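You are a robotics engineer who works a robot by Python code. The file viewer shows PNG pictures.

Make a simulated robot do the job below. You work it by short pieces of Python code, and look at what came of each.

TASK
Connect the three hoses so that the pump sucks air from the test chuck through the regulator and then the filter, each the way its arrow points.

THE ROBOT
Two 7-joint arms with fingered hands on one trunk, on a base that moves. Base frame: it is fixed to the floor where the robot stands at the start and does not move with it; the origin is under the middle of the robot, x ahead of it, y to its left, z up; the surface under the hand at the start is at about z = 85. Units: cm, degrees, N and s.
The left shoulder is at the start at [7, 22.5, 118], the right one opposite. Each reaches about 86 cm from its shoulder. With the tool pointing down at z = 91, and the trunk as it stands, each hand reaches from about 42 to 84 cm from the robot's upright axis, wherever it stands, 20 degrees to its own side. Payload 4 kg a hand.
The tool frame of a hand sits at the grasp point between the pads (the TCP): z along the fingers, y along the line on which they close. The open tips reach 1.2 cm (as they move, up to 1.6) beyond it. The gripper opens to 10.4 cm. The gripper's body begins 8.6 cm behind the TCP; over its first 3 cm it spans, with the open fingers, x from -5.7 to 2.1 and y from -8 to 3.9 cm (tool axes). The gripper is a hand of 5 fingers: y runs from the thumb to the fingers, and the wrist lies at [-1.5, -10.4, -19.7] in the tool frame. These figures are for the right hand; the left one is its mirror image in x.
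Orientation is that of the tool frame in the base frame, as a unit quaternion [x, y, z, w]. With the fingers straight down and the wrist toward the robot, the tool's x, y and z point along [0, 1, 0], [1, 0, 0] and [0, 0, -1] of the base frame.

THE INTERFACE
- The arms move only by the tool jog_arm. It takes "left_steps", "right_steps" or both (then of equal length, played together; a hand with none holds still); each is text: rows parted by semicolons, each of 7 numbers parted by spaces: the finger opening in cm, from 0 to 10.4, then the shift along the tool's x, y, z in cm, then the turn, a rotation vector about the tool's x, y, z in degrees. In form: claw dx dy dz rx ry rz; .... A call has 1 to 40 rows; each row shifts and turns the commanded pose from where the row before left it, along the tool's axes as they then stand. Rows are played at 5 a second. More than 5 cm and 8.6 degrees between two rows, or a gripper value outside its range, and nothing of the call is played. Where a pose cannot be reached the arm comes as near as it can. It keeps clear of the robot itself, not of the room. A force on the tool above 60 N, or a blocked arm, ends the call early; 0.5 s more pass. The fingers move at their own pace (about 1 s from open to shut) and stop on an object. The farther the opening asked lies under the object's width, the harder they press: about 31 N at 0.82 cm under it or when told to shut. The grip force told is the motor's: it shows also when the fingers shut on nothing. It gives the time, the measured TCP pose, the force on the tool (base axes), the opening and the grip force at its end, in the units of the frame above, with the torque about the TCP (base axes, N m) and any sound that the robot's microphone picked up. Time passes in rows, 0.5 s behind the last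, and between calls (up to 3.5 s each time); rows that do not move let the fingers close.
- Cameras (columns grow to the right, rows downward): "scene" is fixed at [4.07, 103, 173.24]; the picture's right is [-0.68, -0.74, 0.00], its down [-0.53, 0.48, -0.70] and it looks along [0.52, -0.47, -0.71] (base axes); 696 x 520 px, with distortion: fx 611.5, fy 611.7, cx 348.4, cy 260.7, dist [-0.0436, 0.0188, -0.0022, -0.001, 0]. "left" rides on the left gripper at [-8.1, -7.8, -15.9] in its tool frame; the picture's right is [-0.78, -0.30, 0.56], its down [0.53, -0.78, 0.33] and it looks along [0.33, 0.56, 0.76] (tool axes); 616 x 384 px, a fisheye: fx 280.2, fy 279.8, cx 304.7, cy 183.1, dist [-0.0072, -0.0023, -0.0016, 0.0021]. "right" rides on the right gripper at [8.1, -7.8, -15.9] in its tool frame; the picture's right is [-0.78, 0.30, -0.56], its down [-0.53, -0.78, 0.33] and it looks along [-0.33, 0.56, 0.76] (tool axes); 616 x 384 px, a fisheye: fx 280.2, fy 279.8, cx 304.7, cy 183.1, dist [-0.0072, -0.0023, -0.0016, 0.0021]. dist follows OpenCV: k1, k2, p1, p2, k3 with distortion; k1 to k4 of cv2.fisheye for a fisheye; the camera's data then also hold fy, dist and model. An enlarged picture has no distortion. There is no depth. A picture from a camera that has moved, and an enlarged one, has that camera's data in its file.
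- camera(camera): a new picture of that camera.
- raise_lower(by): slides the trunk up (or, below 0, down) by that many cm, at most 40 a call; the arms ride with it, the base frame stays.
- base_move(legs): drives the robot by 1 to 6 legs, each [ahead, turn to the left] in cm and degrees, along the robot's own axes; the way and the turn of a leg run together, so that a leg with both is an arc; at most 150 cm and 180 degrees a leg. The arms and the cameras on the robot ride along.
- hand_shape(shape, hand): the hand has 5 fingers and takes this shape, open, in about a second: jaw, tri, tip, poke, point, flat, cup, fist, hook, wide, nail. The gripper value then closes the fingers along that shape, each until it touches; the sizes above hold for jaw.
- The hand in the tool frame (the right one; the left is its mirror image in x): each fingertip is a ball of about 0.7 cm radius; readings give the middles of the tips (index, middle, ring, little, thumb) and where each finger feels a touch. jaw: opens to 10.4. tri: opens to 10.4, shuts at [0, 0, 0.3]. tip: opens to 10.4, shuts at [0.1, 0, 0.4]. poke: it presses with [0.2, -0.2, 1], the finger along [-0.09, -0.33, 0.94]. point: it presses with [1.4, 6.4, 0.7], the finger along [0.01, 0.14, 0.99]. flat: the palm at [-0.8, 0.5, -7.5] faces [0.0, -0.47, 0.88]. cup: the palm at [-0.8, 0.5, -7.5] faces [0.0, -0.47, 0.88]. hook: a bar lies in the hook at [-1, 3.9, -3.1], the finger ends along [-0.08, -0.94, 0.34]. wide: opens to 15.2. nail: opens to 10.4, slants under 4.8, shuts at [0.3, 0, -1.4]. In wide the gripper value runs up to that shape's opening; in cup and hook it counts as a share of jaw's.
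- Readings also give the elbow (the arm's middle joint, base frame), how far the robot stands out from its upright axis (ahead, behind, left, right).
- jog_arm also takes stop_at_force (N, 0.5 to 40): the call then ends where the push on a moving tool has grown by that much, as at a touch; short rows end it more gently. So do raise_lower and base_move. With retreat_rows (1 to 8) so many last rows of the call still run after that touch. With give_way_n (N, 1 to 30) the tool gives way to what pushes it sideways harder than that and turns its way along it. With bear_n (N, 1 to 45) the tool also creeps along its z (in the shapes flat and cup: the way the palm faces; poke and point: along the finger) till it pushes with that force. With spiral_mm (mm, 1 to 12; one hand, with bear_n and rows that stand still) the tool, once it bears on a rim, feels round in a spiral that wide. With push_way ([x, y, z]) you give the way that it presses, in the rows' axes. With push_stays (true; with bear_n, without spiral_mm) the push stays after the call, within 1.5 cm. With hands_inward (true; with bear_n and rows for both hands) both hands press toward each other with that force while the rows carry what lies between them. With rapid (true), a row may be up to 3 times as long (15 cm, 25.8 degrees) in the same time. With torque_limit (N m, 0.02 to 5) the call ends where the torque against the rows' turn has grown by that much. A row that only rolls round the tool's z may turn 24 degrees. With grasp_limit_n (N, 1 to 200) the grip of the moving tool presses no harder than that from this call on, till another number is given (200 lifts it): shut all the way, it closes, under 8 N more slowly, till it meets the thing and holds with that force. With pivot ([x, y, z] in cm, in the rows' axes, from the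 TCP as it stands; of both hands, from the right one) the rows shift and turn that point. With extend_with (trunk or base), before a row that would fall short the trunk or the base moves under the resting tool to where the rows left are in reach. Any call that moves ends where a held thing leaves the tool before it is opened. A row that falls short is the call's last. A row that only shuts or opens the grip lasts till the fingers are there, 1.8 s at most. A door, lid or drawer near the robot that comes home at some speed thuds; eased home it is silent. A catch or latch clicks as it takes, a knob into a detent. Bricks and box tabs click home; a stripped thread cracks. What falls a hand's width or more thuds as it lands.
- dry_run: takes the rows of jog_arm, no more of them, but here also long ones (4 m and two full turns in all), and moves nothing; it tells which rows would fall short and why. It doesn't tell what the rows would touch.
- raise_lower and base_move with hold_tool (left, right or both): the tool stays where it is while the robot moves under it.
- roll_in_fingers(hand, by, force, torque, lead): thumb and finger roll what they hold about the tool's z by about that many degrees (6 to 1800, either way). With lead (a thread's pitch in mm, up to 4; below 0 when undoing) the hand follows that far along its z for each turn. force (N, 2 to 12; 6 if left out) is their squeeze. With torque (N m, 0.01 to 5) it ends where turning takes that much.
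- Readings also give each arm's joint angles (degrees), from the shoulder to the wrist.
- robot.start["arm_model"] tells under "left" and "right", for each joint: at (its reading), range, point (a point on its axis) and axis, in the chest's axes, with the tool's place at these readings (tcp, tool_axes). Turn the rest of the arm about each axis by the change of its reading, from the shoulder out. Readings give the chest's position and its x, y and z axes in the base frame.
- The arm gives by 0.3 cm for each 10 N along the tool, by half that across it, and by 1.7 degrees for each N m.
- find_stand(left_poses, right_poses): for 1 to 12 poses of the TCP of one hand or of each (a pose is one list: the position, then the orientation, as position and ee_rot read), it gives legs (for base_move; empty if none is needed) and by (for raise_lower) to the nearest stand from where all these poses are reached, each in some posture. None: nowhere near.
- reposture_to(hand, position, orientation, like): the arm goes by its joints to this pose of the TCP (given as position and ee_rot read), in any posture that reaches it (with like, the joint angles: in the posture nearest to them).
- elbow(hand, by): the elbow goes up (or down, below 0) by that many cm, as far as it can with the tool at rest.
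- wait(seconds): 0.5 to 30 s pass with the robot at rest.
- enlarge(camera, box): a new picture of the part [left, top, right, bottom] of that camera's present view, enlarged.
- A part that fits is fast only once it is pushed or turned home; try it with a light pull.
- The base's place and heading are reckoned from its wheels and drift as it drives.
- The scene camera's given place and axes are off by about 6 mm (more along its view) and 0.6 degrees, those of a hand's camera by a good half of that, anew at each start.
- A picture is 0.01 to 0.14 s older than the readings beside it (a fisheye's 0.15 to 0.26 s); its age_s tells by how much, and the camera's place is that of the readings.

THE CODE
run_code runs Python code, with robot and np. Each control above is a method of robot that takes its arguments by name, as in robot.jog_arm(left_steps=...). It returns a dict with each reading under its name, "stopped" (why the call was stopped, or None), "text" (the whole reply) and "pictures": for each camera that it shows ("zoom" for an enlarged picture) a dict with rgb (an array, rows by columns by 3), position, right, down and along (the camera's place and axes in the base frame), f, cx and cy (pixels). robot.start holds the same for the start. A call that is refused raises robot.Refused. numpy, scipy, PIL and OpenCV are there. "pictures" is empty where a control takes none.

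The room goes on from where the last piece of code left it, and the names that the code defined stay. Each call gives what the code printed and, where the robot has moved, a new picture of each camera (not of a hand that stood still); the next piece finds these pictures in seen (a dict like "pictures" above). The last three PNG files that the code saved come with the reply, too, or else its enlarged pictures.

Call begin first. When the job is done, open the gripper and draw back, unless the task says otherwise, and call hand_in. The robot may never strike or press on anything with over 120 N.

Request:
begin()

```text
The code runs in /workdir/runs/start0.
time: 0.0
left_position: [31.41, 46.32, 123.25]
left_ee_rot: [0.707, 0.707, 0.0, -0.001]
left_contact_force: [-0.3, 0.2, 0.0]
left_torque: [0.01, 0.0, -0.01]
left_gripper_width: 10.35
left_grip_force: 0.1
left_shape: jaw
left_fingertips: [[-0.54, 5.77, 0.32], [1.16, 5.9, 0.37], [2.84, 5.93, 0.05], [4.32, 5.68, -1.93], [0.0, -5.92, 0.21]]
left_joint angles: [62.1, 117.4, -22.9, 114.1, 114.4, -84.3, 11.5]
left_elbow: [-5.02, 52.16, 126.45]
right_position: [43.63, 6.94, 118.19]
right_ee_rot: [0.708, 0.707, 0.0, 0.001]
right_contact_force: [0.5, -0.5, 0.1]
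right_torque: [-0.01, -0.01, 0.02]
right_gripper_width: 10.35
right_grip_force: 0.2
right_shape: jaw
right_fingertips: [[0.6, 5.83, 0.35], [-1.11, 5.9, 0.4], [-2.81, 5.9, 0.0], [-4.21, 5.72, -1.9], [-0.01, -5.91, 0.2]]
right_joint angles: [115.0, 7.7, -77.6, 102.9, -99.5, 103.0, -87.2]
right_elbow: [36.76, -24.75, 132.28]
trunk travel left (down, up): [-67.5, 26.5]
robot x, y, heading: [-0.19, 0.17, -0.2]
stands out: [51.2, 27.0, 59.3, 31.0]
chest position: [0.12, -0.02, 117.99]
chest axes: [[1.0, 0.0, -0.0001], [0.0, 1.0, -0.0002], [0.0001, 0.0002, 1.0]]
at 0 s; pictures: scene, right, left
```

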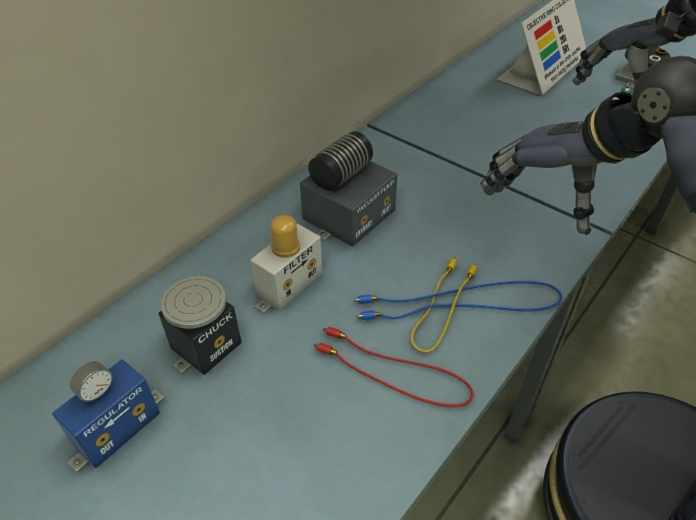

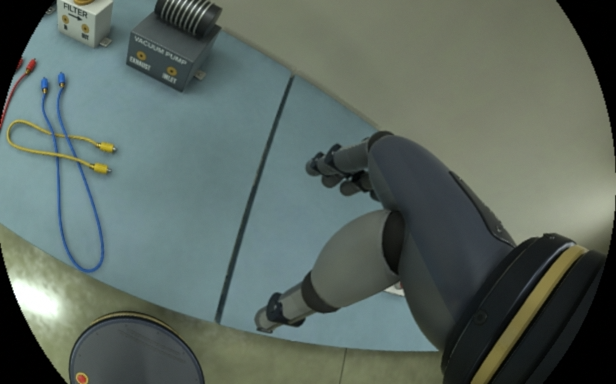

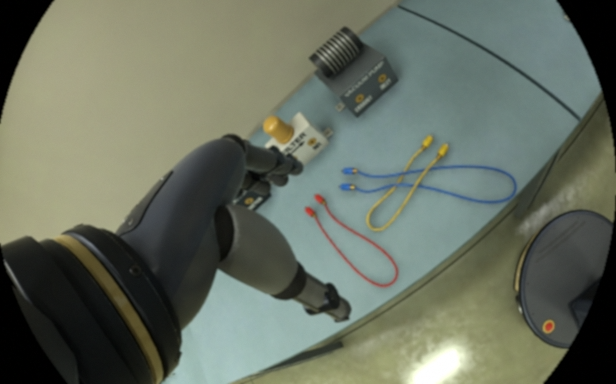

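```python
import numpy as np
from PIL import Image
print(robot.start.keys())
for k,v in robot.start['pictures'].items():
    print(k,{a:b for a,b in v.items() if a!='rgb'})
print(robot.start['arm_model'])
r=robot.enlarge(camera='scene',box=[40,260,260,480])
Image.fromarray(r['pictures']['zoom']['rgb']).save('a.png')
print({a:b for a,b in r['pictures']['zoom'].items() if a!='rgb'}, r['pictures']['zoom']['rgb'].shape)
r=robot.enlarge(camera='scene',box=[230,120,420,320])
Image.fromarray(r['pictures']['zoom']['rgb']).save('b.png')
r=robot.enlarge(camera='scene',box=[300,230,580,420])
Image.fromarray(r['pictures']['zoom']['rgb']).save('c.png')
```

```text
dict_keys(['stopped', 'text', 'time', 'left_position', 'left_ee_rot', 'left_contact_force', 'left_torque', 'left_gripper_width', 'left_grip_force', 'left_shape', 'left_fingertips', 'left_joint angles', 'left_elbow', 'right_position', 'right_ee_rot', 'right_contact_force', 'right_torque', 'right_gripper_width', 'right_grip_force', 'right_shape', 'right_fingertips', 'right_joint angles', 'right_elbow', 'trunk travel left (down, up)', 'robot x, y, heading', 'stands out', 'chest position', 'chest axes', 'pictures', 'arm_model'])
scene {'position': array([  4.07, 103.  , 173.24]), 'right': array([-0.6758, -0.7371,  0.    ]), 'down': array([-0.5267,  0.4829, -0.6996]), 'along': array([ 0.5156, -0.4727, -0.7146]), 'f': 611.5, 'cx': 348.4, 'cy': 260.7, 'fy': 611.7, 'dist': array([-0.0436,  0.0188, -0.0022, -0.001 ,  0.    ]), 'model': 'radial', 'age_s': 0.111}
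right {'position': array([ 35.81,  14.88, 134.07]), 'right': array([ 0.2959, -0.7755,  0.5577]), 'down': array([-0.7755, -0.5358, -0.3338]), 'along': array([ 0.5577, -0.3338, -0.76  ]), 'f': 280.2, 'cx': 304.7, 'cy': 183.1, 'fy': 279.8, 'dist': array([-0.0072, -0.0023, -0.0016,  0.0021]), 'model': 'fisheye', 'age_s': 0.221}
left {'position': array([ 23.56,  38.34, 139.28]), 'right': array([-0.2952, -0.7764, -0.5569]), 'down': array([-0.7772,  0.5341, -0.3327]), 'along': array([ 0.5557,  0.3347, -0.7611]), 'f': 280.2, 'cx': 304.7, 'cy': 183.1, 'fy': 279.8, 'dist': array([-0.0072, -0.0023, -0.0016,  0.0021]), 'model': 'fisheye', 'age_s': 0.202}
{'left': {'at': [62.06, 117.4, -22.88, 114.08, 114.44, -84.3, 11.52], 'range': [[-66.0, 170.0], [-23.0, 147.0], [-147.0, 147.0], [2.0, 144.0], [-164.0, 164.0], [-115.0, 115.0], [-172.0, 172.0]], 'point': [[6.99, 15.47, 0.01], [6.99, 22.47, 0.01], [2.96, 31.26, 2.15], [-4.96, 52.13, 8.44], [3.21, 51.92, 14.4], [20.89, 47.73, 25.1], [24.2, 47.73, 20.71]], 'axis': [[0.0, -1.0, -0.0002], [0.4684, -0.0002, 0.8835], [0.4066, -0.8878, -0.2157], [0.5406, 0.4242, -0.7265], [-0.8383, 0.1989, -0.5076], [-0.1592, -0.9798, -0.121], [-0.6021, -0.0008, 0.7984]], 'slides': [False, False, False, False, False, False, False], 'tcp': [31.34, 46.25, 5.38], 'tool_axes': [[-0.0003, 1.0, 0.0008], [1.0, 0.0003, 0.0003], [0.0003, 0.0008, -1.0]]}, 'right': {'at': [114.98, 7.75, -77.57, 102.87, -99.47, 102.97, -87.24], 'range': [[-66.0, 170.0], [-23.0, 147.0], [-147.0, 147.0], [2.0, 144.0], [-164.0, 164.0], [-115.0, 115.0], [-172.0, 172.0]], 'point': [[6.99, -15.53, 0.0], [6.99, -22.53, 0.0], [15.88, -23.86, 4.15], [36.68, -25.04, 14.32], [36.73, -15.22, 16.75], [33.1, 5.3, 19.93], [36.41, 5.3, 15.54]], 'axis': [[0.0, -1.0, -0.0002], [0.4224, 0.0002, -0.9064],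 [0.8981, -0.1349, 0.4185], [-0.4388, -0.2134, 0.8729], [-0.1723, 0.9733, 0.1513], [-0.7977, -0.0478, -0.6012], [0.6019, 0.0001, -0.7986]], 'slides': [False, False, False, False, False, False, False], 'tcp': [43.55, 6.81, 0.21], 'tool_axes': [[0.0003, 1.0, 0.0004], [1.0, -0.0003, 0.0001], [0.0001, 0.0004, -1.0]]}}
{'position': array([  4.07, 103.  , 173.24]), 'right': array([-0.6758, -0.7371,  0.    ]), 'down': array([-0.5267,  0.4829, -0.6996]), 'along': array([ 0.5156, -0.4727, -0.7146]), 'f': 1413.6, 'cx': 811.6, 'cy': 1.4, 'age_s': 0.111} (517, 696, 3)
at 0 s; pictures: a.png, b.png, c.png
```

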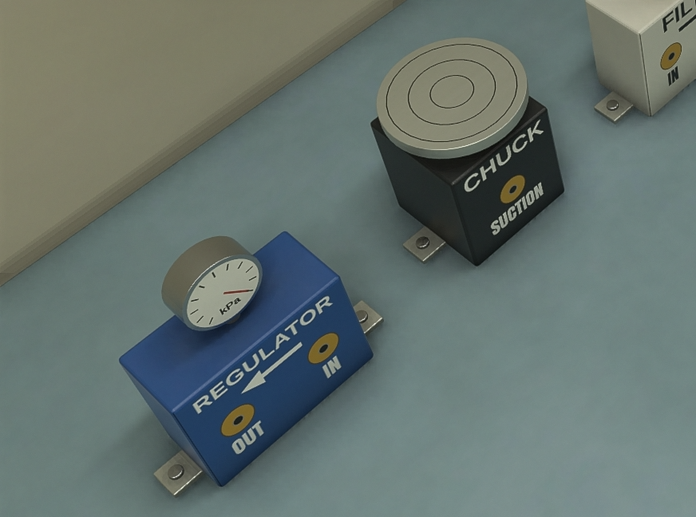

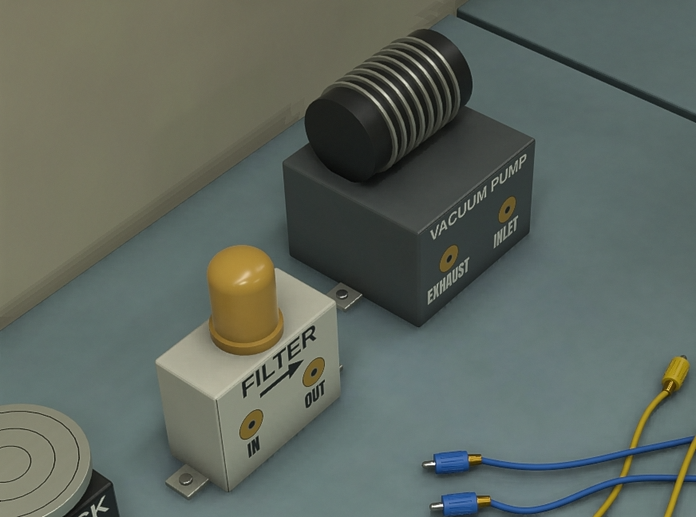

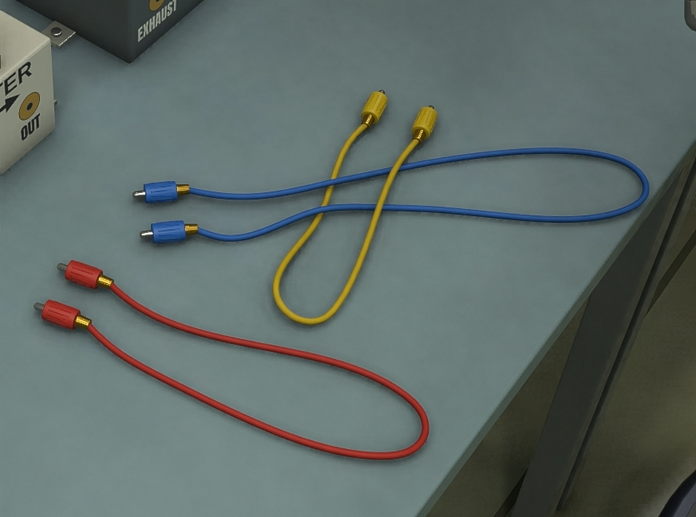

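```python
import cv2
from scipy.spatial.transform import Rotation as Rot
np.set_printoptions(precision=2,suppress=True,linewidth=150)
def ray(p,u,v):
    f=p['f']; fy=p.get('fy',f)
    K=np.array([[f,0,p['cx']],[0,fy,p['cy']],[0,0,1.]])
    pt=np.array([[[u,v]]],float)
    m=p.get('model')
    if m=='fisheye':
        x,y=cv2.fisheye.undistortPoints(pt,K,np.array(p['dist'],float))[0,0]
    elif m=='radial':
        x,y=cv2.undistortPoints(pt,K,np.array(p['dist'],float))[0,0]
    else:
        x,y=(u-p['cx'])/f,(v-p['cy'])/fy
    d=x*np.array(p['right'])+y*np.array(p['down'])+np.array(p['along'])
    return np.array(p['position'],float),d/np.linalg.norm(d)
def onz(p,u,v,z):
    o,d=ray(p,u,v); return o+d*(z-o[2])/d[2]
def proj(p,X):
    X=np.atleast_2d(np.array(X,float))-p['position']
    c=np.stack([X@p['right'],X@p['down'],X@p['along']],1)
    f=p['f']; fy=p.get('fy',f)
    K=np.array([[f,0,p['cx']],[0,fy,p['cy']],[0,0,1.]])
    m=p.get('model')
    if m=='fisheye':
        r=cv2.fisheye.projectPoints(c.reshape(-1,1,3),np.zeros(3),np.zeros(3),K,np.array(p['dist'],float))[0]
    elif m=='radial':
        r=cv2.projectPoints(c.reshape(-1,1,3),np.zeros(3),np.zeros(3),K,np.array(p['dist'],float))[0]
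    else:
        r=np.stack([f*c[:,0]/c[:,2]+p['cx'],fy*c[:,1]/c[:,2]+p['cy']],1)
    return r.reshape(-1,2)
def tri(obs):
    A=np.zeros((3,3));b=np.zeros(3);rs=[]
    for p,u,v in obs:
        o,d=ray(p,u,v);M=np.eye(3)-np.outer(d,d);A+=M;b+=M@o;rs.append((o,M))
    X=np.linalg.solve(A,b)
    return X,[round(float(np.linalg.norm(M@(X-o))),2) for o,M in rs]
def zoom(cam,box,name=None):
    r=robot.enlarge(camera=cam,box=[int(b) for b in box]);p=r['pictures']['zoom']
    if name: Image.fromarray(p['rgb']).save(name)
    return p
S0=robot.start['pictures']['scene'];L0=robot.start['pictures']['left'];R0=robot.start['pictures']['right']
for n,(u,v) in dict(red1=(333,332),red2=(323,348),blue1=(365,299),blue2=(367,315),yel1=(452,264),yel2=(472,270),bloop=(561,295),yloop=(425,351),rloop=(471,395)).items():
    print(n,onz(S0,u,v,85.7))
for n,(u,v) in dict(reg_fl=(96,467),reg_fr=(159,411),chk_fl=(204,374),chk_fr=(241,342),fil_fl=(280,310),fil_fr=(322,273),pump_fl=(352,246),pump_fr=(395,209),edge1=(402,519),edge2=(612,234),wall1=(0,382),wall2=(368,124)).items():
    print(n,onz(S0,u,v,85))
za=zoom('scene',[400,240,516,327],'a.png')
zb=zoom('scene',[300,280,416,367],'b.png')
zc=zoom('scene',[240,225,356,312],'c.png')
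```

```text
red1 [55.87 59.27 85.7 ]
red2 [54.4  62.92 85.7 ]
blue1 [57.65 49.62 85.7 ]
blue2 [54.58 52.03 85.7 ]
yel1 [52.57 30.48 85.7 ]
yel2 [48.8  28.82 85.7 ]
bloop [33.   21.38 85.7 ]
yloop [41.81 50.17 85.7 ]
rloop [30.56 51.16 85.7 ]
reg_fl [ 61.2  103.01  85.  ]
reg_fr [63.27 90.75 85.  ]
chk_fl [64.41 81.27 85.  ]
chk_fr [65.71 72.57 85.  ]
fil_fl [66.87 62.81 85.  ]
fil_fr [68.76 50.79 85.  ]
pump_fl [70.37 41.21 85.  ]
pump_fr [72.54 26.3  85.  ]
edge1 [24.18 74.09 85.  ]
edge2 [35.63 -2.03 85.  ]
wall1 [ 86.49 108.17  85.  ]
wall2 [100.77   7.45  85.  ]
at 0 s; pictures: a.png, b.png, c.png
```

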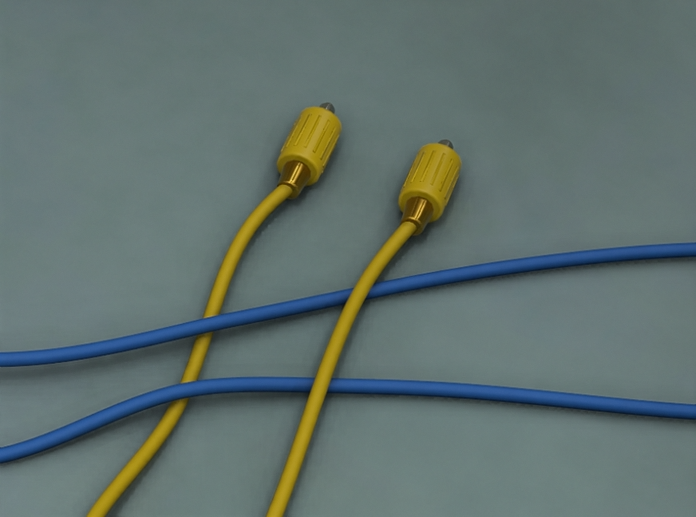

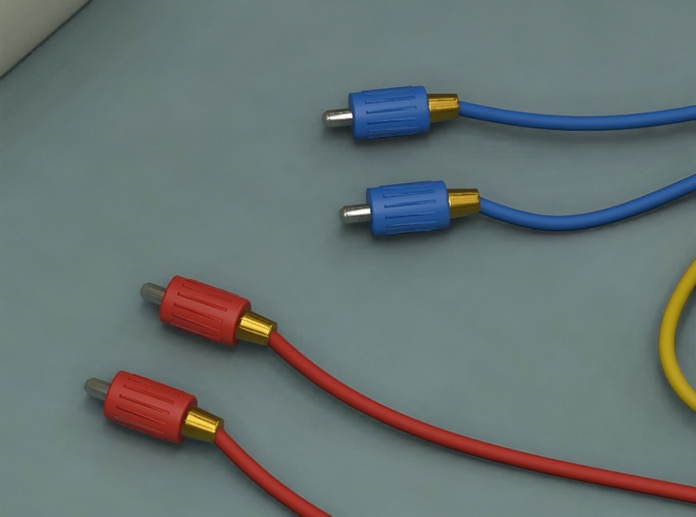

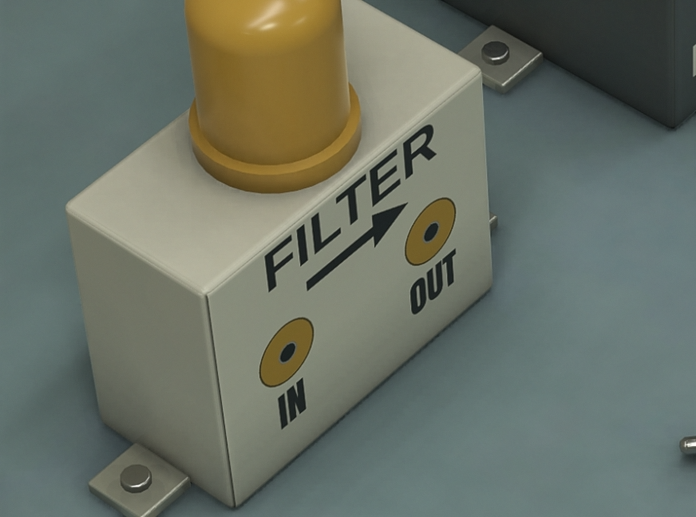

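```python
for sh in ['tri','tip','nail']:
    r=robot.hand_shape(shape=sh,hand='right')
    print(sh,'open',r['right_fingertips'])
    for w in [3.5,1.7]:
        r=robot.jog_arm(right_steps=f'{w} 0 0 0 0 0 0; {w} 0 0 0 0 0 0')
        print(sh,w,r['right_gripper_width'],r['right_fingertips'])
    zoom('right',[200,80,520,360],f'{sh}.png')
print(r['text'])
def plen(p,pts,z=85.3):
    P=np.array([onz(p,u,v,z) for u,v in pts]);return np.linalg.norm(np.diff(P,axis=0),axis=1).sum()
print('red',plen(S0,[(344,336),(362,349),(390,358),(420,363),(450,373),(468,385),(472,396),(465,404),(448,405),(420,399),(390,386),(360,371),(335,353)]))
print('blue',plen(S0,[(377,299),(400,301),(430,296),(470,288),(510,282),(540,283),(558,290),(561,299),(550,307),(525,310),(480,306),(440,305),(415,312),(395,317),(380,315)]))
print('yel',plen(S0,[(448,272),(438,285),(432,303),(424,317),(414,332),(414,345),(426,351),(438,344),(448,322),(456,298),(468,278)]))
```

```text
tri open [[0.85, 5.74, 0.25], [-0.98, 5.92, 0.34], [-2.5, -0.83, -5.18], [-3.66, -1.02, -5.47], [-0.01, -5.91, 0.2]]
tri 3.5 3.32 [[0.85, 2.39, 0.44], [-0.89, 2.4, 0.41], [-2.47, -0.79, -5.6], [-3.54, -0.84, -6.2], [0.02, -2.51, 0.34]]
tri 1.7 1.46 [[0.79, 1.46, 0.39], [-1.05, 1.49, 0.37], [-2.53, -0.71, -5.5], [-3.63, -0.8, -6.17], [0.06, -1.63, 0.27]]
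tip open [[0.12, 5.82, 0.2], [-0.86, -0.41, -4.59], [-2.53, -0.71, -5.5], [-3.63, -0.8, -6.17], [-0.04, -5.87, 0.22]]
tip 3.5 3.27 [[-0.04, 2.43, 0.47], [-0.95, -0.31, -4.76], [-2.53, -0.71, -5.5], [-3.63, -0.8, -6.17], [-0.04, -2.6, 0.32]]
tip 1.7 1.54 [[0.1, 1.46, 0.38], [-1.0, -0.44, -4.71], [-2.53, -0.71, -5.5], [-3.64, -0.84, -6.19], [0.04, -1.54, 0.28]]
nail open [[0.08, 5.88, 0.18], [-1.0, -0.44, -4.71], [-2.53, -0.71, -5.5], [-3.64, -0.84, -6.19], [0.0, -5.95, 0.16]]
nail 3.5 3.55 [[0.28, 2.5, -1.39], [-1.0, -0.44, -4.71], [-2.53, -0.71, -5.5], [-3.68, -0.78, -6.18], [0.19, -2.47, -1.44]]
nail 1.7 1.66 [[0.32, 1.7, -1.4], [-1.0, -0.44, -4.71], [-2.53, -0.71, -5.5], [-3.59, -0.77, -6.14], [0.18, -1.58, -1.45]]
time: 13.0
left_position: [31.4, 46.32, 123.26]
left_ee_rot: [0.707, 0.707, 0.0, -0.001]
left_contact_force: [0.1, -0.5, -0.8]
left_mean force: [-0.02, -0.06, -0.11]
left_torque: [-0.03, 0.02, 0.01]
left_gripper_width: 10.35
left_grip_force: 0.1
left_shape: jaw
left_fingertips: [[-0.54, 5.77, 0.32], [1.16, 5.9, 0.37], [2.84, 5.93, 0.05], [4.32, 5.68, -1.93], [0.0, -5.92, 0.21]]
left_joint angles: [62.1, 117.4, -22.9, 114.1, 114.4, -84.3, 11.5]
left_elbow: [-5.02, 52.16, 126.45]
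right_position: [43.62, 6.94, 118.2]
right_ee_rot: [0.708, 0.707, 0.0, 0.001]
right_contact_force: [0.2, -0.4, 0.1]
right_mean force: [0.2, -0.09, 0.09]
right_torque: [0.0, -0.03, -0.02]
right_gripper_width: 1.66
right_grip_force: 0.0
right_shape: nail
right_fingertips: [[0.32, 1.7, -1.4], [-1.0, -0.44, -4.71], [-2.53, -0.71, -5.5], [-3.59, -0.77, -6.14], [0.18, -1.58, -1.45]]
right_joint angles: [115.0, 7.7, -77.6, 102.9, -99.5, 103.0, -87.2]
right_elbow: [36.76, -24.75, 132.28]
right joints allow a turn about the tool's z of: [70.0, -70.0]
trunk travel left (down, up): [-67.5, 26.5]
robot x, y, heading: [-0.19, 0.17, -0.2]
stands out: [49.5, 27.0, 59.3, 31.0]
chest position: [0.11, -0.02, 117.99]
chest axes: [[1.0, 0.0, -0.0001], [0.0, 1.0, -0.0002], [0.0001, 0.0002, 1.0]]
red 52.62423866076049
blue 74.46797025379428
yel 42.708889053564214
at 13 s; pictures: scene, right, tri.png, tip.png, nail.png
```

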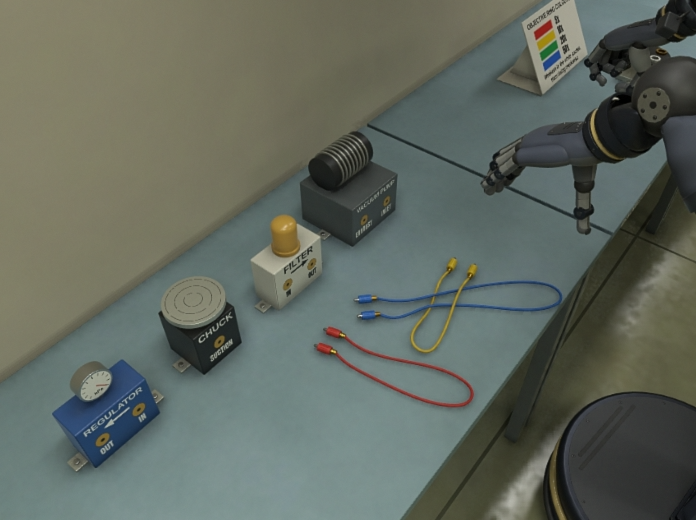

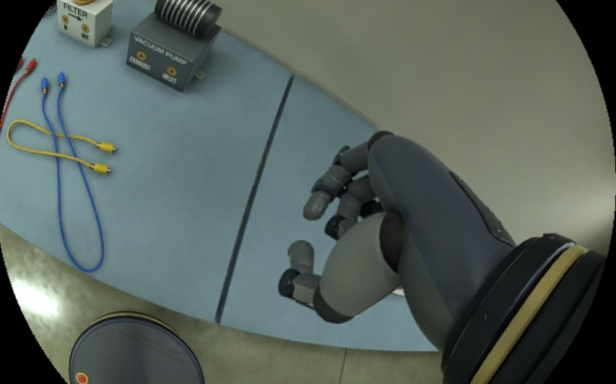

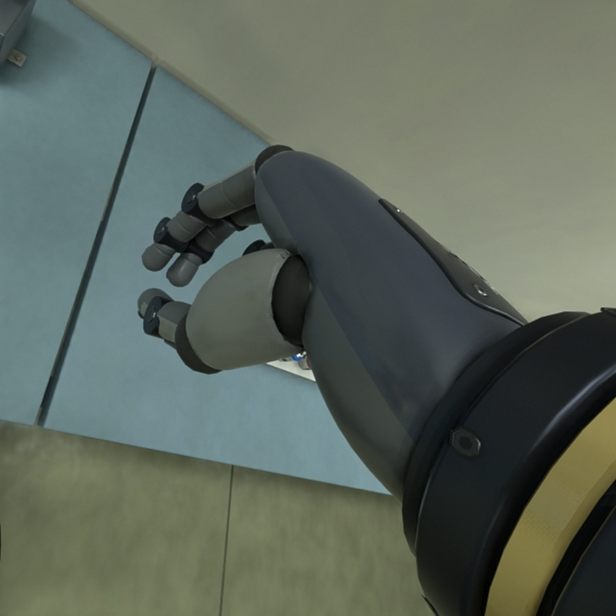

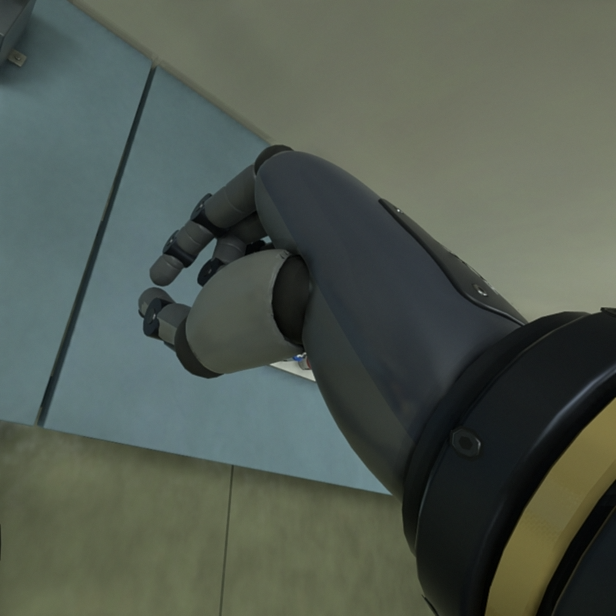

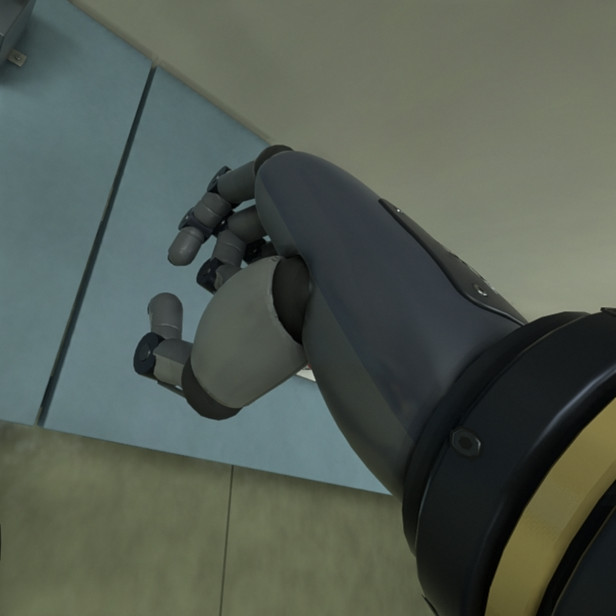

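```python
ST={}
def upd(r):
    global ST
    for k,v in r.items():
        if k not in('pictures',): ST[k]=v
    return r
upd(r)
def pose(h):
    return np.array(ST[h+'_position'],float),Rot.from_quat(ST[h+'_ee_rot']).as_matrix()
AM=robot.start['arm_model']
def fk(h,q,full=False):
    m=AM[h];T=np.eye(4);pts=[];axs=[]
    for i in range(7):
        a=np.array(m['axis'][i]);a=a/np.linalg.norm(a);p=np.array(m['point'][i])
        pts.append(T[:3,:3]@p+T[:3,3]);axs.append(T[:3,:3]@a)
        Rm=Rot.from_rotvec(a*np.radians(q[i]-m['at'][i])).as_matrix()
        Ti=np.eye(4);Ti[:3,:3]=Rm;Ti[:3,3]=p-Rm@p;T=T@Ti
    P=T[:3,:3]@np.array(m['tcp'])+T[:3,3];Rr=T[:3,:3]@np.array(m['tool_axes']).T
    return (P,Rr,np.array(pts),np.array(axs)) if full else (P,Rr)
def ik(h,P,Rm,q0,it=80):
    rg=np.array(AM[h]['range']);q=np.array(q0,float);mid=rg.mean(1);half=(rg[:,1]-rg[:,0])/2
    for k in range(it):
        p,Rr,pts,axs=fk(h,q,True)
        e=np.r_[(P-p)/20,Rot.from_matrix(Rm@Rr.T).as_rotvec()]
        J=np.vstack([np.cross(axs,p-pts).T/20,axs.T])
        Ji=J.T@np.linalg.inv(J@J.T+1e-3*np.eye(6))
        g=-((q-mid)/half)**5*0.3*(k<it-10)
        dq=Ji@e+(np.eye(7)-Ji@J)@g
        n=np.abs(dq).max()
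        if n>0.3:dq*=0.3/n
        q=np.clip(q+np.degrees(dq),rg[:,0],rg[:,1])
    p,Rr=fk(h,q)
    err=np.linalg.norm(P-p)+np.degrees(Rot.from_matrix(Rm@Rr.T).magnitude())*0.2
    return q,err,np.min(np.minimum(q-rg[:,0],rg[:,1]-q))
def Rz(a): return Rot.from_euler('z',a,degrees=True).as_matrix()
def gripR(h,head,th):
    s,c=np.sin(np.radians(th)),np.cos(np.radians(th))
    z=np.array([s,0,-c]);y=np.array([0,1.,0]) if h=='right' else np.array([0,-1.,0])
    return Rz(head)@np.stack([np.cross(y,z),y,z],1)
# ports on the face plane
U=np.array([np.cos(np.radians(8.4)),np.sin(np.radians(8.4)),0]);V=np.array([-U[1],U[0],0]);Z=np.array([0,0,1.])
def onplane(p,u,v,n,d0):
    o,d=ray(p,u,v);return o+d*(d0-o@n)/(d@n)
for n,(u,v) in dict(regOUT=(103,440),regIN=(139,410),chuck=(219.5,342),filIN=(288,284.5),filOUT=(311.5,265),exh=(364.5,221),inlet=(387,203)).items():
    X=onplane(S0,u,v,U,75.4);print(n,X,X@V)
for n,(a,b) in dict(blue1=((323,119),(458,104)),blue2=((340,215),(479,201)),red1=((141,290),(274,335)),red2=((85,385),(221,431))).items():
    A=onz(zb,*a,85.9);B=onz(zb,*b,85.9);print(n,A,B,np.linalg.norm(A-B),np.degrees(np.arctan2(*(A-B)[1::-1])))
for n,(a,b) in dict(y1=((328,105),(289,187)),y2=((447,142),(411,224))).items():
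    A=onz(za,*a,85.9);B=onz(za,*b,85.9);print(n,A,B,np.linalg.norm(A-B),np.degrees(np.arctan2(*(A-B)[1::-1])))
print('barrel dia',np.linalg.norm(onz(zb,388,87,85.9)-zb['position'])*51/zb['f'],'len',np.linalg.norm(onz(zb,352,115,85.9)-onz(zb,428,108,85.9)))
print([onz(S0,u,v,85.3)[:2] for u,v in [(440,305),(480,306),(525,310),(550,307),(561,299)]])
```

```text
regOUT [ 61.42 100.22  89.71] 90.17058060348265
regIN [62.39 93.62 89.66] 83.5026228368297
chuck [64.86 76.9  89.73] 66.60036192442738
filIN [67.34 60.09 89.7 ] 49.603725266215335
filOUT [68.3  53.63 89.62] 43.07732879671095
exh [70.69 37.45 89.44] 26.723701741733844
inlet [71.82 29.78 89.15] 18.968030276138855
blue1 [58.76 51.48 85.9 ] [56.31 47.88 85.9 ] 4.35407744269064 55.7978719529855
blue2 [55.53 53.75 85.9 ] [53.01 50.18 85.9 ] 4.3661507323004125 54.84952051512335
red1 [57.48 60.22 85.9 ] [53.48 58.39 85.9 ] 4.39944740540181 24.6241663810285
red2 [55.91 63.78 85.9 ] [51.93 61.91 85.9 ] 4.397458186222435 25.18065336857564
y1 [53.22 28.88 85.9 ] [51.59 32.77 85.9 ] 4.211722522019553 -67.23296841463925
y2 [49.37 27.27 85.9 ] [47.78 31.08 85.9 ] 4.129371532481937 -67.23853691025667
barrel dia 1.6362535228202484 len 2.4419608074005827
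[array([47.26, 40.01]), array([41.98, 34.64]), array([35.61, 29.19]), array([32.83, 25.1 ]), array([32.55, 21.87])]
at 13 s; pictures: none, as the robot has not moved
```

```python
PORT=dict(regOUT=[61.42,100.22,89.6],regIN=[62.39,93.62,89.6],chuck=[64.86,76.9,89.6],filIN=[67.34,60.09,89.6],filOUT=[68.3,53.63,89.6],inlet=[71.82,29.78,89.4])
PORT={k:np.array(v) for k,v in PORT.items()}
tasks={k:(v-1.5*U,8.4) for k,v in PORT.items()}
tasks.update(blue1=(np.array([57.5,49.7,85.9]),55),blue2=(np.array([54.3,52,85.9]),55),red1=(np.array([55.5,59.3,85.9]),25),red2=(np.array([53.9,62.9,85.9]),25),y1=(np.array([52.4,30.8,85.9]),-67),y2=(np.array([48.6,29.2,85.9]),-67))
rng=np.random.default_rng(0)
def bestik(h,Pc,Rc,n=6,seeds=[]):
    rg=np.array(AM[h]['range']);out=[]
    for q0 in list(seeds)+[rg[:,0]+(rg[:,1]-rg[:,0])*rng.uniform(.2,.8,7) for _ in range(n)]:
        q,e,m=ik(h,Pc,Rc,q0,50)
        if e<0.3: out.append((m,q))
    out.sort(key=lambda t:-t[0]);return out
import time;t0=time.time()
for (bu,bv,cz) in [(6,55,118)]:
    C=bu*U+bv*V+cz*Z
    for h in['left','right']:
        for k,(P,hd) in tasks.items():
            Pc=Rz(-8.4)@(P-C);Rc=Rz(-8.4)@gripR(h,hd,45)
            o=bestik(h,Pc,Rc,5)
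            print(h,k,Pc,(round(o[0][0]),np.round(o[0][1]),fk(h,o[0][1],True)[2][3]) if o else None)
print(time.time()-t0)
```

```text
left regOUT [ 67.9   35.17 -28.4 ] (64, array([ 49.,  52., -45.,  69., -73.,  51.,  66.]), array([ 24.02,  47.69, -12.94]))
left regIN [ 67.9  28.5 -28.4] (67, array([  48.,   49.,  -45.,   77.,   96.,  -47., -102.]), array([ 24.85,  46.34, -14.3 ]))
left chuck [ 67.9  11.6 -28.4] (59, array([ 65.,  40., -76.,  85.,  76., -31., -65.]), array([ 31.42,  42.06, -10.62]))
left filIN [ 67.9   -5.39 -28.4 ] (40, array([ 69.,  17., -81.,  76.,  53., -34., -38.]), array([ 37.04,  30.31, -11.35]))
left filOUT [ 67.9  -11.92 -28.4 ] (30, array([ 73.,   7., -87.,  68.,  51., -32., -31.]), array([38.51, 24.59, -9.77]))
left inlet [ 67.9  -36.03 -28.6 ] None
left blue1 [ 58.14 -14.23 -32.1 ] (11, array([ 61., -12., -86.,  70.,   5., -81.,  27.]), array([ 34.93,  13.85, -15.43]))
left blue2 [ 55.31 -11.49 -32.1 ] (14, array([ 44.,  -9., -70.,  81., -14., -86.,  11.]), array([ 29.89,  15.51, -22.81]))
left red1 [ 57.57  -4.44 -32.1 ] (43, array([ 65.,  20., -91., 100.,  14., -55.,  11.]), array([ 35.59,  32.03, -13.57]))
left red2 [ 56.51  -0.65 -32.1 ] (38, array([ 57.,  27., -82., 106.,  13., -56.,   2.]), array([ 32.51,  35.51, -16.49]))
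left y1 [ 50.34 -32.19 -32.1 ] None
left y2 [ 46.34 -33.21 -32.1 ] None
right regOUT [ 67.9   35.17 -28.4 ] None
right regIN [ 67.9  28.5 -28.4] None
right chuck [ 67.9  11.6 -28.4] (29, array([ 65.,   6., -74.,  68.,  47., -38., -40.]), array([ 37.16, -24.26, -13.41]))
right filIN [ 67.9   -5.39 -28.4 ] (55, array([ 66.,  32., -77.,  84.,  65., -32., -53.]), array([ 33.72, -38.35, -11.33]))
right filOUT [ 67.9  -11.92 -28.4 ] (59, array([ 61.,  39., -69.,  85.,  74., -34., -67.]), array([ 30.79, -41.79, -12.47]))
right inlet [ 67.9  -36.03 -28.6 ] (66, array([ 58.,  56., -63.,  68., -59.,  45.,  60.]), array([ 24.32, -49.  ,  -9.58]))
right blue1 [ 58.14 -14.23 -32.1 ] (44, array([ 51.,  40., -55.,  74., -66.,  71.,  43.]), array([ 28.2 , -42.57, -15.54]))
right blue2 [ 55.31 -11.49 -32.1 ] (56, array([ 59.,  45., -73.,  84., -56.,  59.,  44.]), array([ 28.3 , -44.68, -12.18]))
right red1 [ 57.57  -4.44 -32.1 ] (46, array([  58.,   41.,  -78.,   98., -102.,   30.,  106.]), array([ 29.52, -42.67, -13.4 ]))
right red2 [ 56.51  -0.65 -32.1 ] (44, array([ 66.,  37., -88., 100.,  68., -25., -58.]), array([ 32.07, -40.87, -11.29]))
right y1 [ 50.34 -32.19 -32.1 ] (22, array([  3.,  12.,  -8., 122., -21., -79., -22.]), array([ 10.7 , -29.18, -32.17]))
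right y2 [ 46.34 -33.21 -32.1 ] (15, array([ -4.,   9.,  -3., 129., -21., -77., -26.]), array([  6.46, -27.84, -32.63]))
2.950815439224243
at 13 s; pictures: none, as the robot has not moved
```

```python
GR={'left':10.4,'right':1.7}
def mkrows(P0,R0_,wps,g,step=2.5,astep=6.0,nmin=1):
    rows=[];P=P0.copy();Rm=R0_.copy()
    for (P1,R1) in wps:
        rv=Rot.from_matrix(Rm.T@R1).as_rotvec()
        n=max(nmin,int(np.ceil(np.linalg.norm(P1-P)/step)),int(np.ceil(np.degrees(np.linalg.norm(rv))/astep)))
        dP=(P1-P)/n
        for i in range(n):
            d=Rm.T@dP
            rows.append([g,*d,*np.degrees(rv/n)])
            Rm=Rm@Rot.from_rotvec(rv/n).as_matrix()
        P=P1.copy()
    return rows
def fmt(rows): return '; '.join(' '.join(f'{x:.4f}' for x in r) for r in rows)
def show(h):
    P,Rm=pose(h)
    print(h,'P',P,'q',ST[h+'_joint angles'],'F',ST[h+'_contact_force'],'w',ST[h+'_gripper_width'],'gf',ST[h+'_grip_force'],'stop',ST.get('stopped'))
def jog(h,rows,**kw):
    r=upd(robot.jog_arm(**{h+'_steps':fmt(rows)},**kw));GR[h]=rows[-1][0];return r
def go(h,P1=None,R1=None,g=None,step=2.5,astep=6.0,via=[],quiet=False,dry=False,hold=0,**kw):
    P0,R0_=pose(h)
    P1=P0 if P1 is None else np.array(P1,float);R1=R0_ if R1 is None else R1
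    g=GR[h] if g is None else g
    rows=mkrows(P0,R0_,list(via)+[(P1,R1)],g,step,astep)+[[g,0,0,0,0,0,0]]*hold
    if dry:
        print(robot.dry_run(**{h+'_steps':fmt(rows)})['text']);return
    for i in range(0,len(rows),40):
        r=jog(h,rows[i:i+40],**kw)
        if r['stopped']: break
    P,Rm=pose(h)
    if not quiet:
        show(h);print('  err',P-P1,round(np.degrees(Rot.from_matrix(Rm.T@R1).magnitude()),2))
    return r
def snap(cam,name=None):
    p=robot.camera(camera=cam)['pictures'][cam]
    if name: Image.fromarray(p['rgb']).save(name)
    return p
P,Rm=pose('left')
R1=Rot.from_rotvec(np.radians([15,35,0])).as_matrix()@Rm
go('left',P+[-8,3,0],R1,dry=True)
r=go('left',P+[-8,3,0],R1)
print(r['text'])
```

```text
every row is in reach
left fingertips at the last pose, as now bent (base frame): [[27.9, 49.2, 119.7], [28.0, 50.9, 120.0], [28.5, 52.4, 120.6], [29.4, 53.4, 122.7], [18.4, 48.9, 126.5]]
left P [ 23.32  49.28 123.41] q [34.8, 132.2, -12.0, 109.7, 118.5, -101.7, -0.9] F [0.2, 0.5, -0.2] w 10.37 gf 0.1 stop None
  err [-0.08 -0.04  0.15] 0.08
time: 14.9
left_position: [23.32, 49.28, 123.41]
left_ee_rot: [0.668, 0.668, -0.121, -0.303]
left_contact_force: [0.2, 0.5, -0.2]
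left_torque: [0.0, 0.01, 0.01]
left_gripper_width: 10.37
left_grip_force: 0.1
left_shape: jaw
left_fingertips: [[-0.54, 5.77, 0.32], [1.16, 5.9, 0.37], [2.84, 5.93, 0.05], [4.32, 5.68, -1.93], [0.0, -5.92, 0.21]]
left_joint angles: [34.8, 132.2, -12.0, 109.7, 118.5, -101.7, -0.9]
left_elbow: [-4.14, 47.1, 137.11]
right_position: [43.63, 6.98, 118.19]
right_ee_rot: [0.708, 0.707, 0.0, 0.001]
right_contact_force: [-0.5, 0.4, -0.4]
right_torque: [0.0, 0.01, 0.01]
right_gripper_width: 1.71
right_grip_force: 0.0
right_shape: nail
right_fingertips: [[0.32, 1.7, -1.4], [-1.0, -0.44, -4.71], [-2.53, -0.71, -5.5], [-3.66, -0.81, -6.17], [0.18, -1.58, -1.45]]
right_joint angles: [115.0, 7.7, -77.6, 102.8, -99.5, 103.0, -87.3]
right_elbow: [36.76, -24.75, 132.28]
left joints allow a turn about the tool's z of: [80.0, -90.0]
trunk travel left (down, up): [-67.5, 26.5]
robot x, y, heading: [-0.19, 0.17, -0.2]
stands out: [49.5, 27.0, 54.4, 31.0]
chest position: [0.11, 0.0, 117.99]
chest axes: [[1.0, 0.0, 0.0], [0.0, 1.0, -0.0004], [0.0, 0.0004, 1.0]]
at 15 s; pictures: scene, left
```

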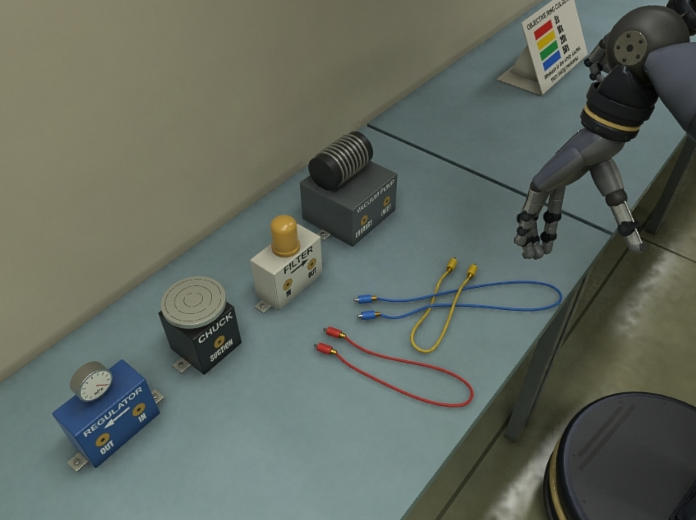

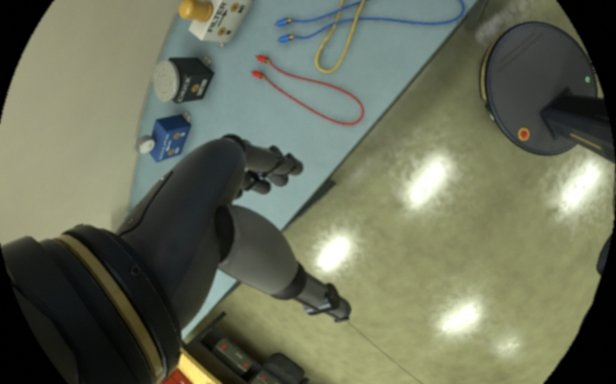

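```python
r=upd(robot.base_move(legs=[[0,95.3],[54.9,0],[0,-86.7]]))
print(r['text'])
```

```text
time: 25.8
left_position: [16.42, 105.07, 123.38]
left_ee_rot: [0.632, 0.703, -0.136, -0.296]
left_contact_force: [-0.1, 0.5, 0.1]
left_torque: [0.0, -0.01, 0.01]
left_gripper_width: 10.37
left_grip_force: 0.1
left_shape: jaw
left_fingertips: [[-0.54, 5.77, 0.32], [1.16, 5.9, 0.37], [2.84, 5.93, 0.05], [4.32, 5.68, -1.93], [0.0, -5.92, 0.21]]
left_joint angles: [34.9, 132.1, -12.0, 109.8, 118.4, -101.7, -0.7]
left_elbow: [-10.64, 99.98, 136.74]
right_position: [41.16, 65.12, 118.21]
right_ee_rot: [0.668, 0.744, 0.0, -0.001]
right_contact_force: [0.4, 0.6, 0.1]
right_torque: [0.01, 0.01, 0.0]
right_gripper_width: 1.71
right_grip_force: 0.1
right_shape: nail
right_fingertips: [[0.32, 1.7, -1.4], [-1.0, -0.44, -4.71], [-2.53, -0.71, -5.5], [-3.66, -0.81, -6.17], [0.18, -1.58, -1.45]]
right_joint angles: [115.0, 7.8, -77.6, 102.9, -99.5, 102.9, -87.3]
right_elbow: [37.58, 32.55, 132.21]
trunk travel left (down, up): [-67.5, 26.5]
robot x, y, heading: [-1.59, 53.53, 6.1]
stands out: [49.5, 27.0, 54.4, 31.0]
chest position: [-1.56, 53.71, 118.06]
chest axes: [[0.9944, 0.1061, 0.0001], [-0.1061, 0.9944, -0.0005], [-0.0001, 0.0004, 1.0]]
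at 26 s; pictures: scene, right, left
```

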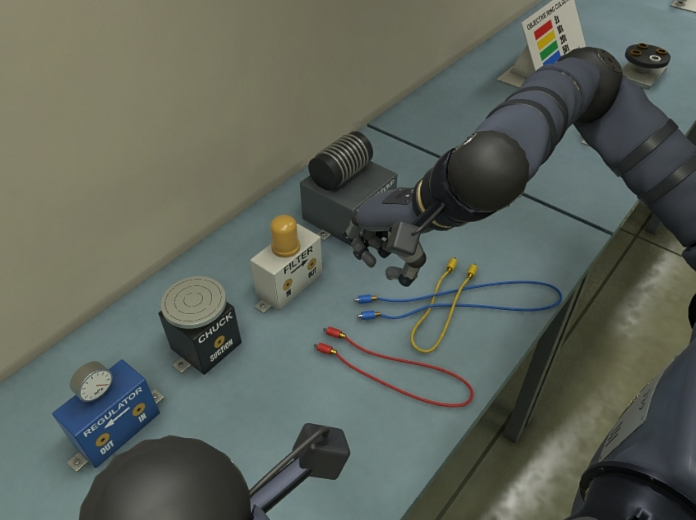

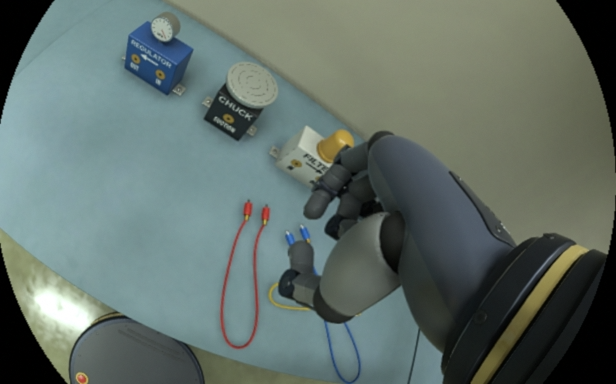

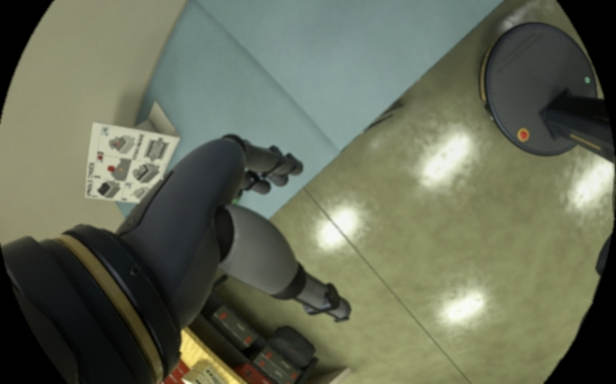

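```python
def chest():
    return np.array(ST['chest position']),np.array(ST['chest axes']).T
def iks(h,P,Rm,seed):
    C,A=chest();return ik(h,A.T@(P-C),A.T@Rm,seed)
def repost(h,P,Rm,like=None):
    kw={} if like is None else dict(like=[float(x) for x in like])
    r=upd(robot.reposture_to(hand=h,position=[float(x) for x in P],orientation=[float(x) for x in Rot.from_matrix(Rm).as_quat()],**kw));show(h);return r
def uv(u,v,z): return u*U+v*V+z*Z
upd(robot.hand_shape(shape='tip',hand='right'));upd(robot.hand_shape(shape='tip',hand='left'))
go('right',g=3.0,quiet=True);go('left',g=3.0,quiet=True)
Pr=uv(60,40,108);Rr=gripR('right',8.4,45)
q,e,m=iks('right',Pr,Rr,[60,40,-70,90,60,-35,-60]);print(q,e,m)
repost('right',Pr,Rr,q)
Pl=uv(60,80,108);Rl=gripR('left',8.4,45)
q,e,m=iks('left',Pl,Rl,[60,40,-70,90,60,-35,-60]);print(q,e,m)
repost('left',Pl,Rl,q)
```

```text
[ 72.85  53.02 -59.69 120.95  73.47 -55.8  -40.59] 3.267089033132257e-14 23.045566260634033
right P [ 53.46  48.37 107.95] q [73.1, 52.7, -59.6, 120.9, 73.5, -56.3, -40.2] F [-0.1, 0.5, -0.8] w 2.69 gf 0.1 stop None
[ 58.71  80.19 -45.93 117.88 101.11 -49.06 -70.11] 4.4093480403051115e-14 26.12092258059296
left P [ 47.63  87.78 107.96] q [53.9, 79.4, -40.8, 118.1, 99.8, -50.2, -69.8] F [1.2, -1.4, -1.2] w 2.71 gf 0.0 stop None
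at 38 s; pictures: scene, right, left
```

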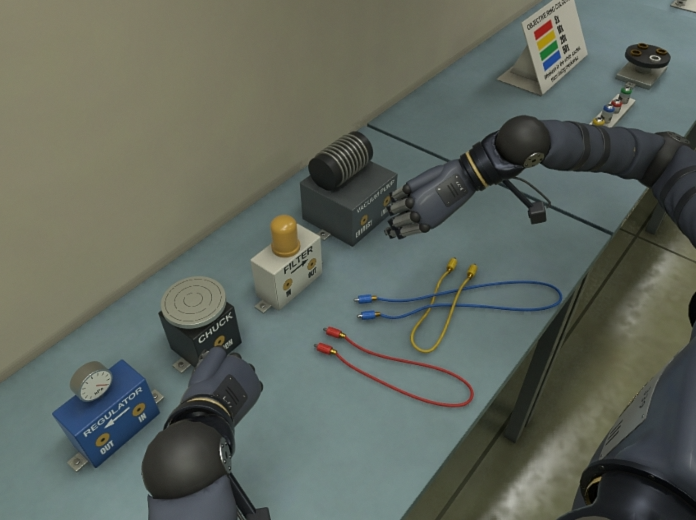

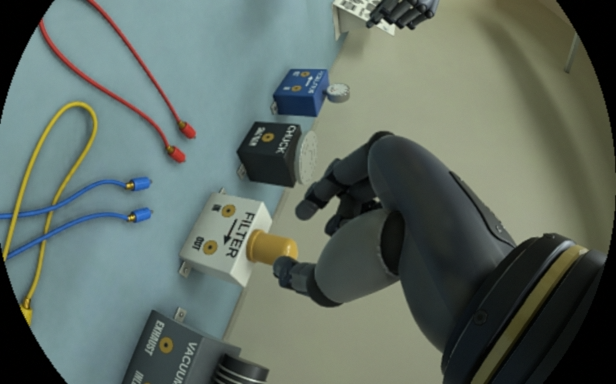

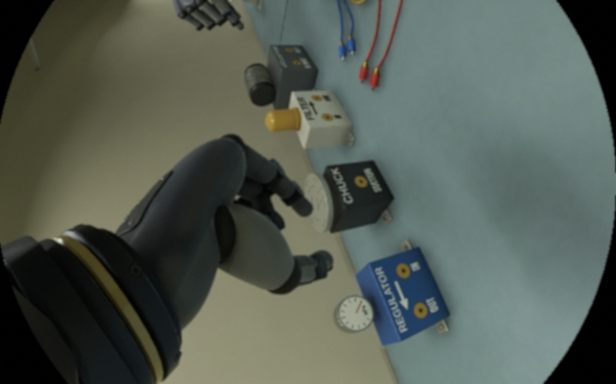

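```python
MOUNT={}
for h,p in(('left',L0),('right',R0)):
    P=np.array(robot.start[h+'_position']);Rm=Rot.from_quat(robot.start[h+'_ee_rot']).as_matrix()
    MOUNT[h]=(Rm.T@(p['position']-P),Rm.T@np.stack([p['right'],p['down'],p['along']],1))
def camnow(cam):
    if cam=='scene': return S0
    P,Rm=pose(cam);t,Rc=MOUNT[cam];Rw=Rm@Rc
    d={k:v for k,v in L0.items() if k!='rgb'};d.update(position=P+Rm@t,right=Rw[:,0],down=Rw[:,1],along=Rw[:,2]);return d
def zoomat(cam,X,half):
    c=camnow(cam);u,v=proj(c,X)[0];W,H=(696,520) if cam=='scene' else (616,384)
    if (np.array(X)-c['position'])@c['along']<=0 or not(8<u<W-8 and 8<v<H-8): return None
    s=max(12,half*c['f']/np.linalg.norm(np.array(X)-c['position']))
    box=[max(0,u-s),max(0,v-s),min(W,u+s),min(H,v+s)]
    p=zoom(cam,box);p['cam']=cam
    if cam!='scene': p['tool']=pose(cam)
    return p
def upright(p,X,half,size=600,up=Z):
    a=np.array(X)-p['position'];D=np.linalg.norm(a);a/=D
    r=np.cross(a,up);r/=np.linalg.norm(r);d=np.cross(a,r);f=size/2/(half/D)
    q=dict(position=p['position'],right=r,down=d,along=a,f=f,cx=size/2,cy=size/2,cam=p.get('cam'),tool=p.get('tool'))
    K1=np.array([[p['f'],0,p['cx']],[0,p['f'],p['cy']],[0,0,1]]);K2=np.array([[f,0,size/2],[0,f,size/2],[0,0,1]])
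    Hm=K2@np.stack([r,d,a])@np.linalg.inv(np.stack([p['right'],p['down'],p['along']]))@np.linalg.inv(K1)
    q['rgb']=cv2.warpPerspective(p['rgb'],Hm,(size,size),flags=cv2.INTER_CUBIC);return q
def findring(p,X,dbg=None):
    img=p['rgb'];hsv=cv2.cvtColor(cv2.GaussianBlur(img,(0,0),1.0),cv2.COLOR_RGB2HSV)
    m=((hsv[...,0]>=12)&(hsv[...,0]<=28)&(hsv[...,1]>120)&(hsv[...,2]>50)).astype(np.uint8)
    cs,_=cv2.findContours(m,cv2.RETR_EXTERNAL,cv2.CHAIN_APPROX_NONE)
    u0=proj(p,X)[0];sc=p['f']/((np.array(X)-p['position'])@p['along']);best=None
    for c in cs:
        if len(c)<40: continue
        e=cv2.fitEllipse(c);(cx,cy),(a,b),_=e
        fill=cv2.contourArea(c)/(np.pi*a*b/4)
        if not(1.8<max(a,b)/sc<4.2 and 0.985<fill<1.015): continue
        # centre of the ring in the face plane
        pts=np.array([onplane(p,x,y,U,np.array(X)@U) for x,y in c[::4,0]]);xy=np.stack([pts@V,pts[:,2]],1)
        s=np.linalg.lstsq(np.c_[2*xy,np.ones(len(xy))],(xy**2).sum(1),rcond=None)[0];rad=np.sqrt(s[2]+s[0]**2+s[1]**2)
        res=np.std(np.linalg.norm(xy-s[:2],axis=1))
        Xc=uv(np.array(X)@U,s[0],s[1]);px=proj(p,Xc)[0];dist=np.linalg.norm(px-u0)/sc
        if res<0.05 and dist<3.2 and(best is None or dist<best[0]): best=(dist,px,rad,res)
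    return best
PORT['exh']=np.array([70.69,37.45,89.4])
OBS=[]
def collect(cam,names=None,half=3.8,verbose=True):
    ims=[]
    for k in (names or PORT):
        p=zoomat(cam,PORT[k],half)
        if p is None: continue
        b=findring(p,PORT[k]);im=p['rgb'].copy()
        if b:
            OBS.append((cam,k,{a:x for a,x in p.items() if a!='rgb'},b[1]));cv2.drawMarker(im,tuple(int(x) for x in b[1]),(255,0,0),0,30,2)
        if verbose: print(cam,k,None if b is None else (round(b[0],2),round(b[2],2),round(b[3],3)),end=' | ')
        ims.append(cv2.resize(im,(240,240)))
    print();return ims
def sheet(ims,name,n=4):
    ims=list(ims)
    while len(ims)%n: ims.append(np.zeros_like(ims[0]))
    Image.fromarray(np.vstack([np.hstack(ims[i:i+n]) for i in range(0,len(ims),n)])).save(name)
ims=collect('right')+collect('left')+collect('scene')
sheet(ims,'a.png',5)
```

```text
right regOUT (np.float64(2.15), np.float64(1.02), np.float64(0.026)) | right regIN (np.float64(2.08), np.float64(1.04), np.float64(0.017)) | right chuck (np.float64(1.84), np.float64(1.1), np.float64(0.01)) | right filIN (np.float64(1.5), np.float64(1.11), np.float64(0.006)) | right filOUT (np.float64(1.48), np.float64(1.11), np.float64(0.005)) | right exh (np.float64(1.19), np.float64(1.12), np.float64(0.007)) | 
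left regOUT None | left regIN (np.float64(3.15), np.float64(1.05), np.float64(0.01)) | left chuck (np.float64(2.07), np.float64(1.08), np.float64(0.014)) | left filIN (np.float64(1.58), np.float64(1.08), np.float64(0.017)) | left filOUT (np.float64(1.46), np.float64(1.08), np.float64(0.016)) | left inlet (np.float64(1.27), np.float64(1.07), np.float64(0.026)) | left exh (np.float64(1.38), np.float64(1.09), np.float64(0.023)) | 
scene regOUT (np.float64(0.14), np.float64(1.17), np.float64(0.005)) | scene regIN (np.float64(0.15), np.float64(1.17), np.float64(0.005)) | scene chuck None | scene filIN (np.float64(0.13), np.float64(1.18), np.float64(0.007)) | scene filOUT (np.float64(0.21), np.float64(1.17), np.float64(0.006)) | scene inlet (np.float64(0.25), np.float64(1.14), np.float64(0.011)) | scene exh (np.float64(0.24), np.float64(1.16), np.float64(0.009)) |
at 38 s; pictures: a.png
```

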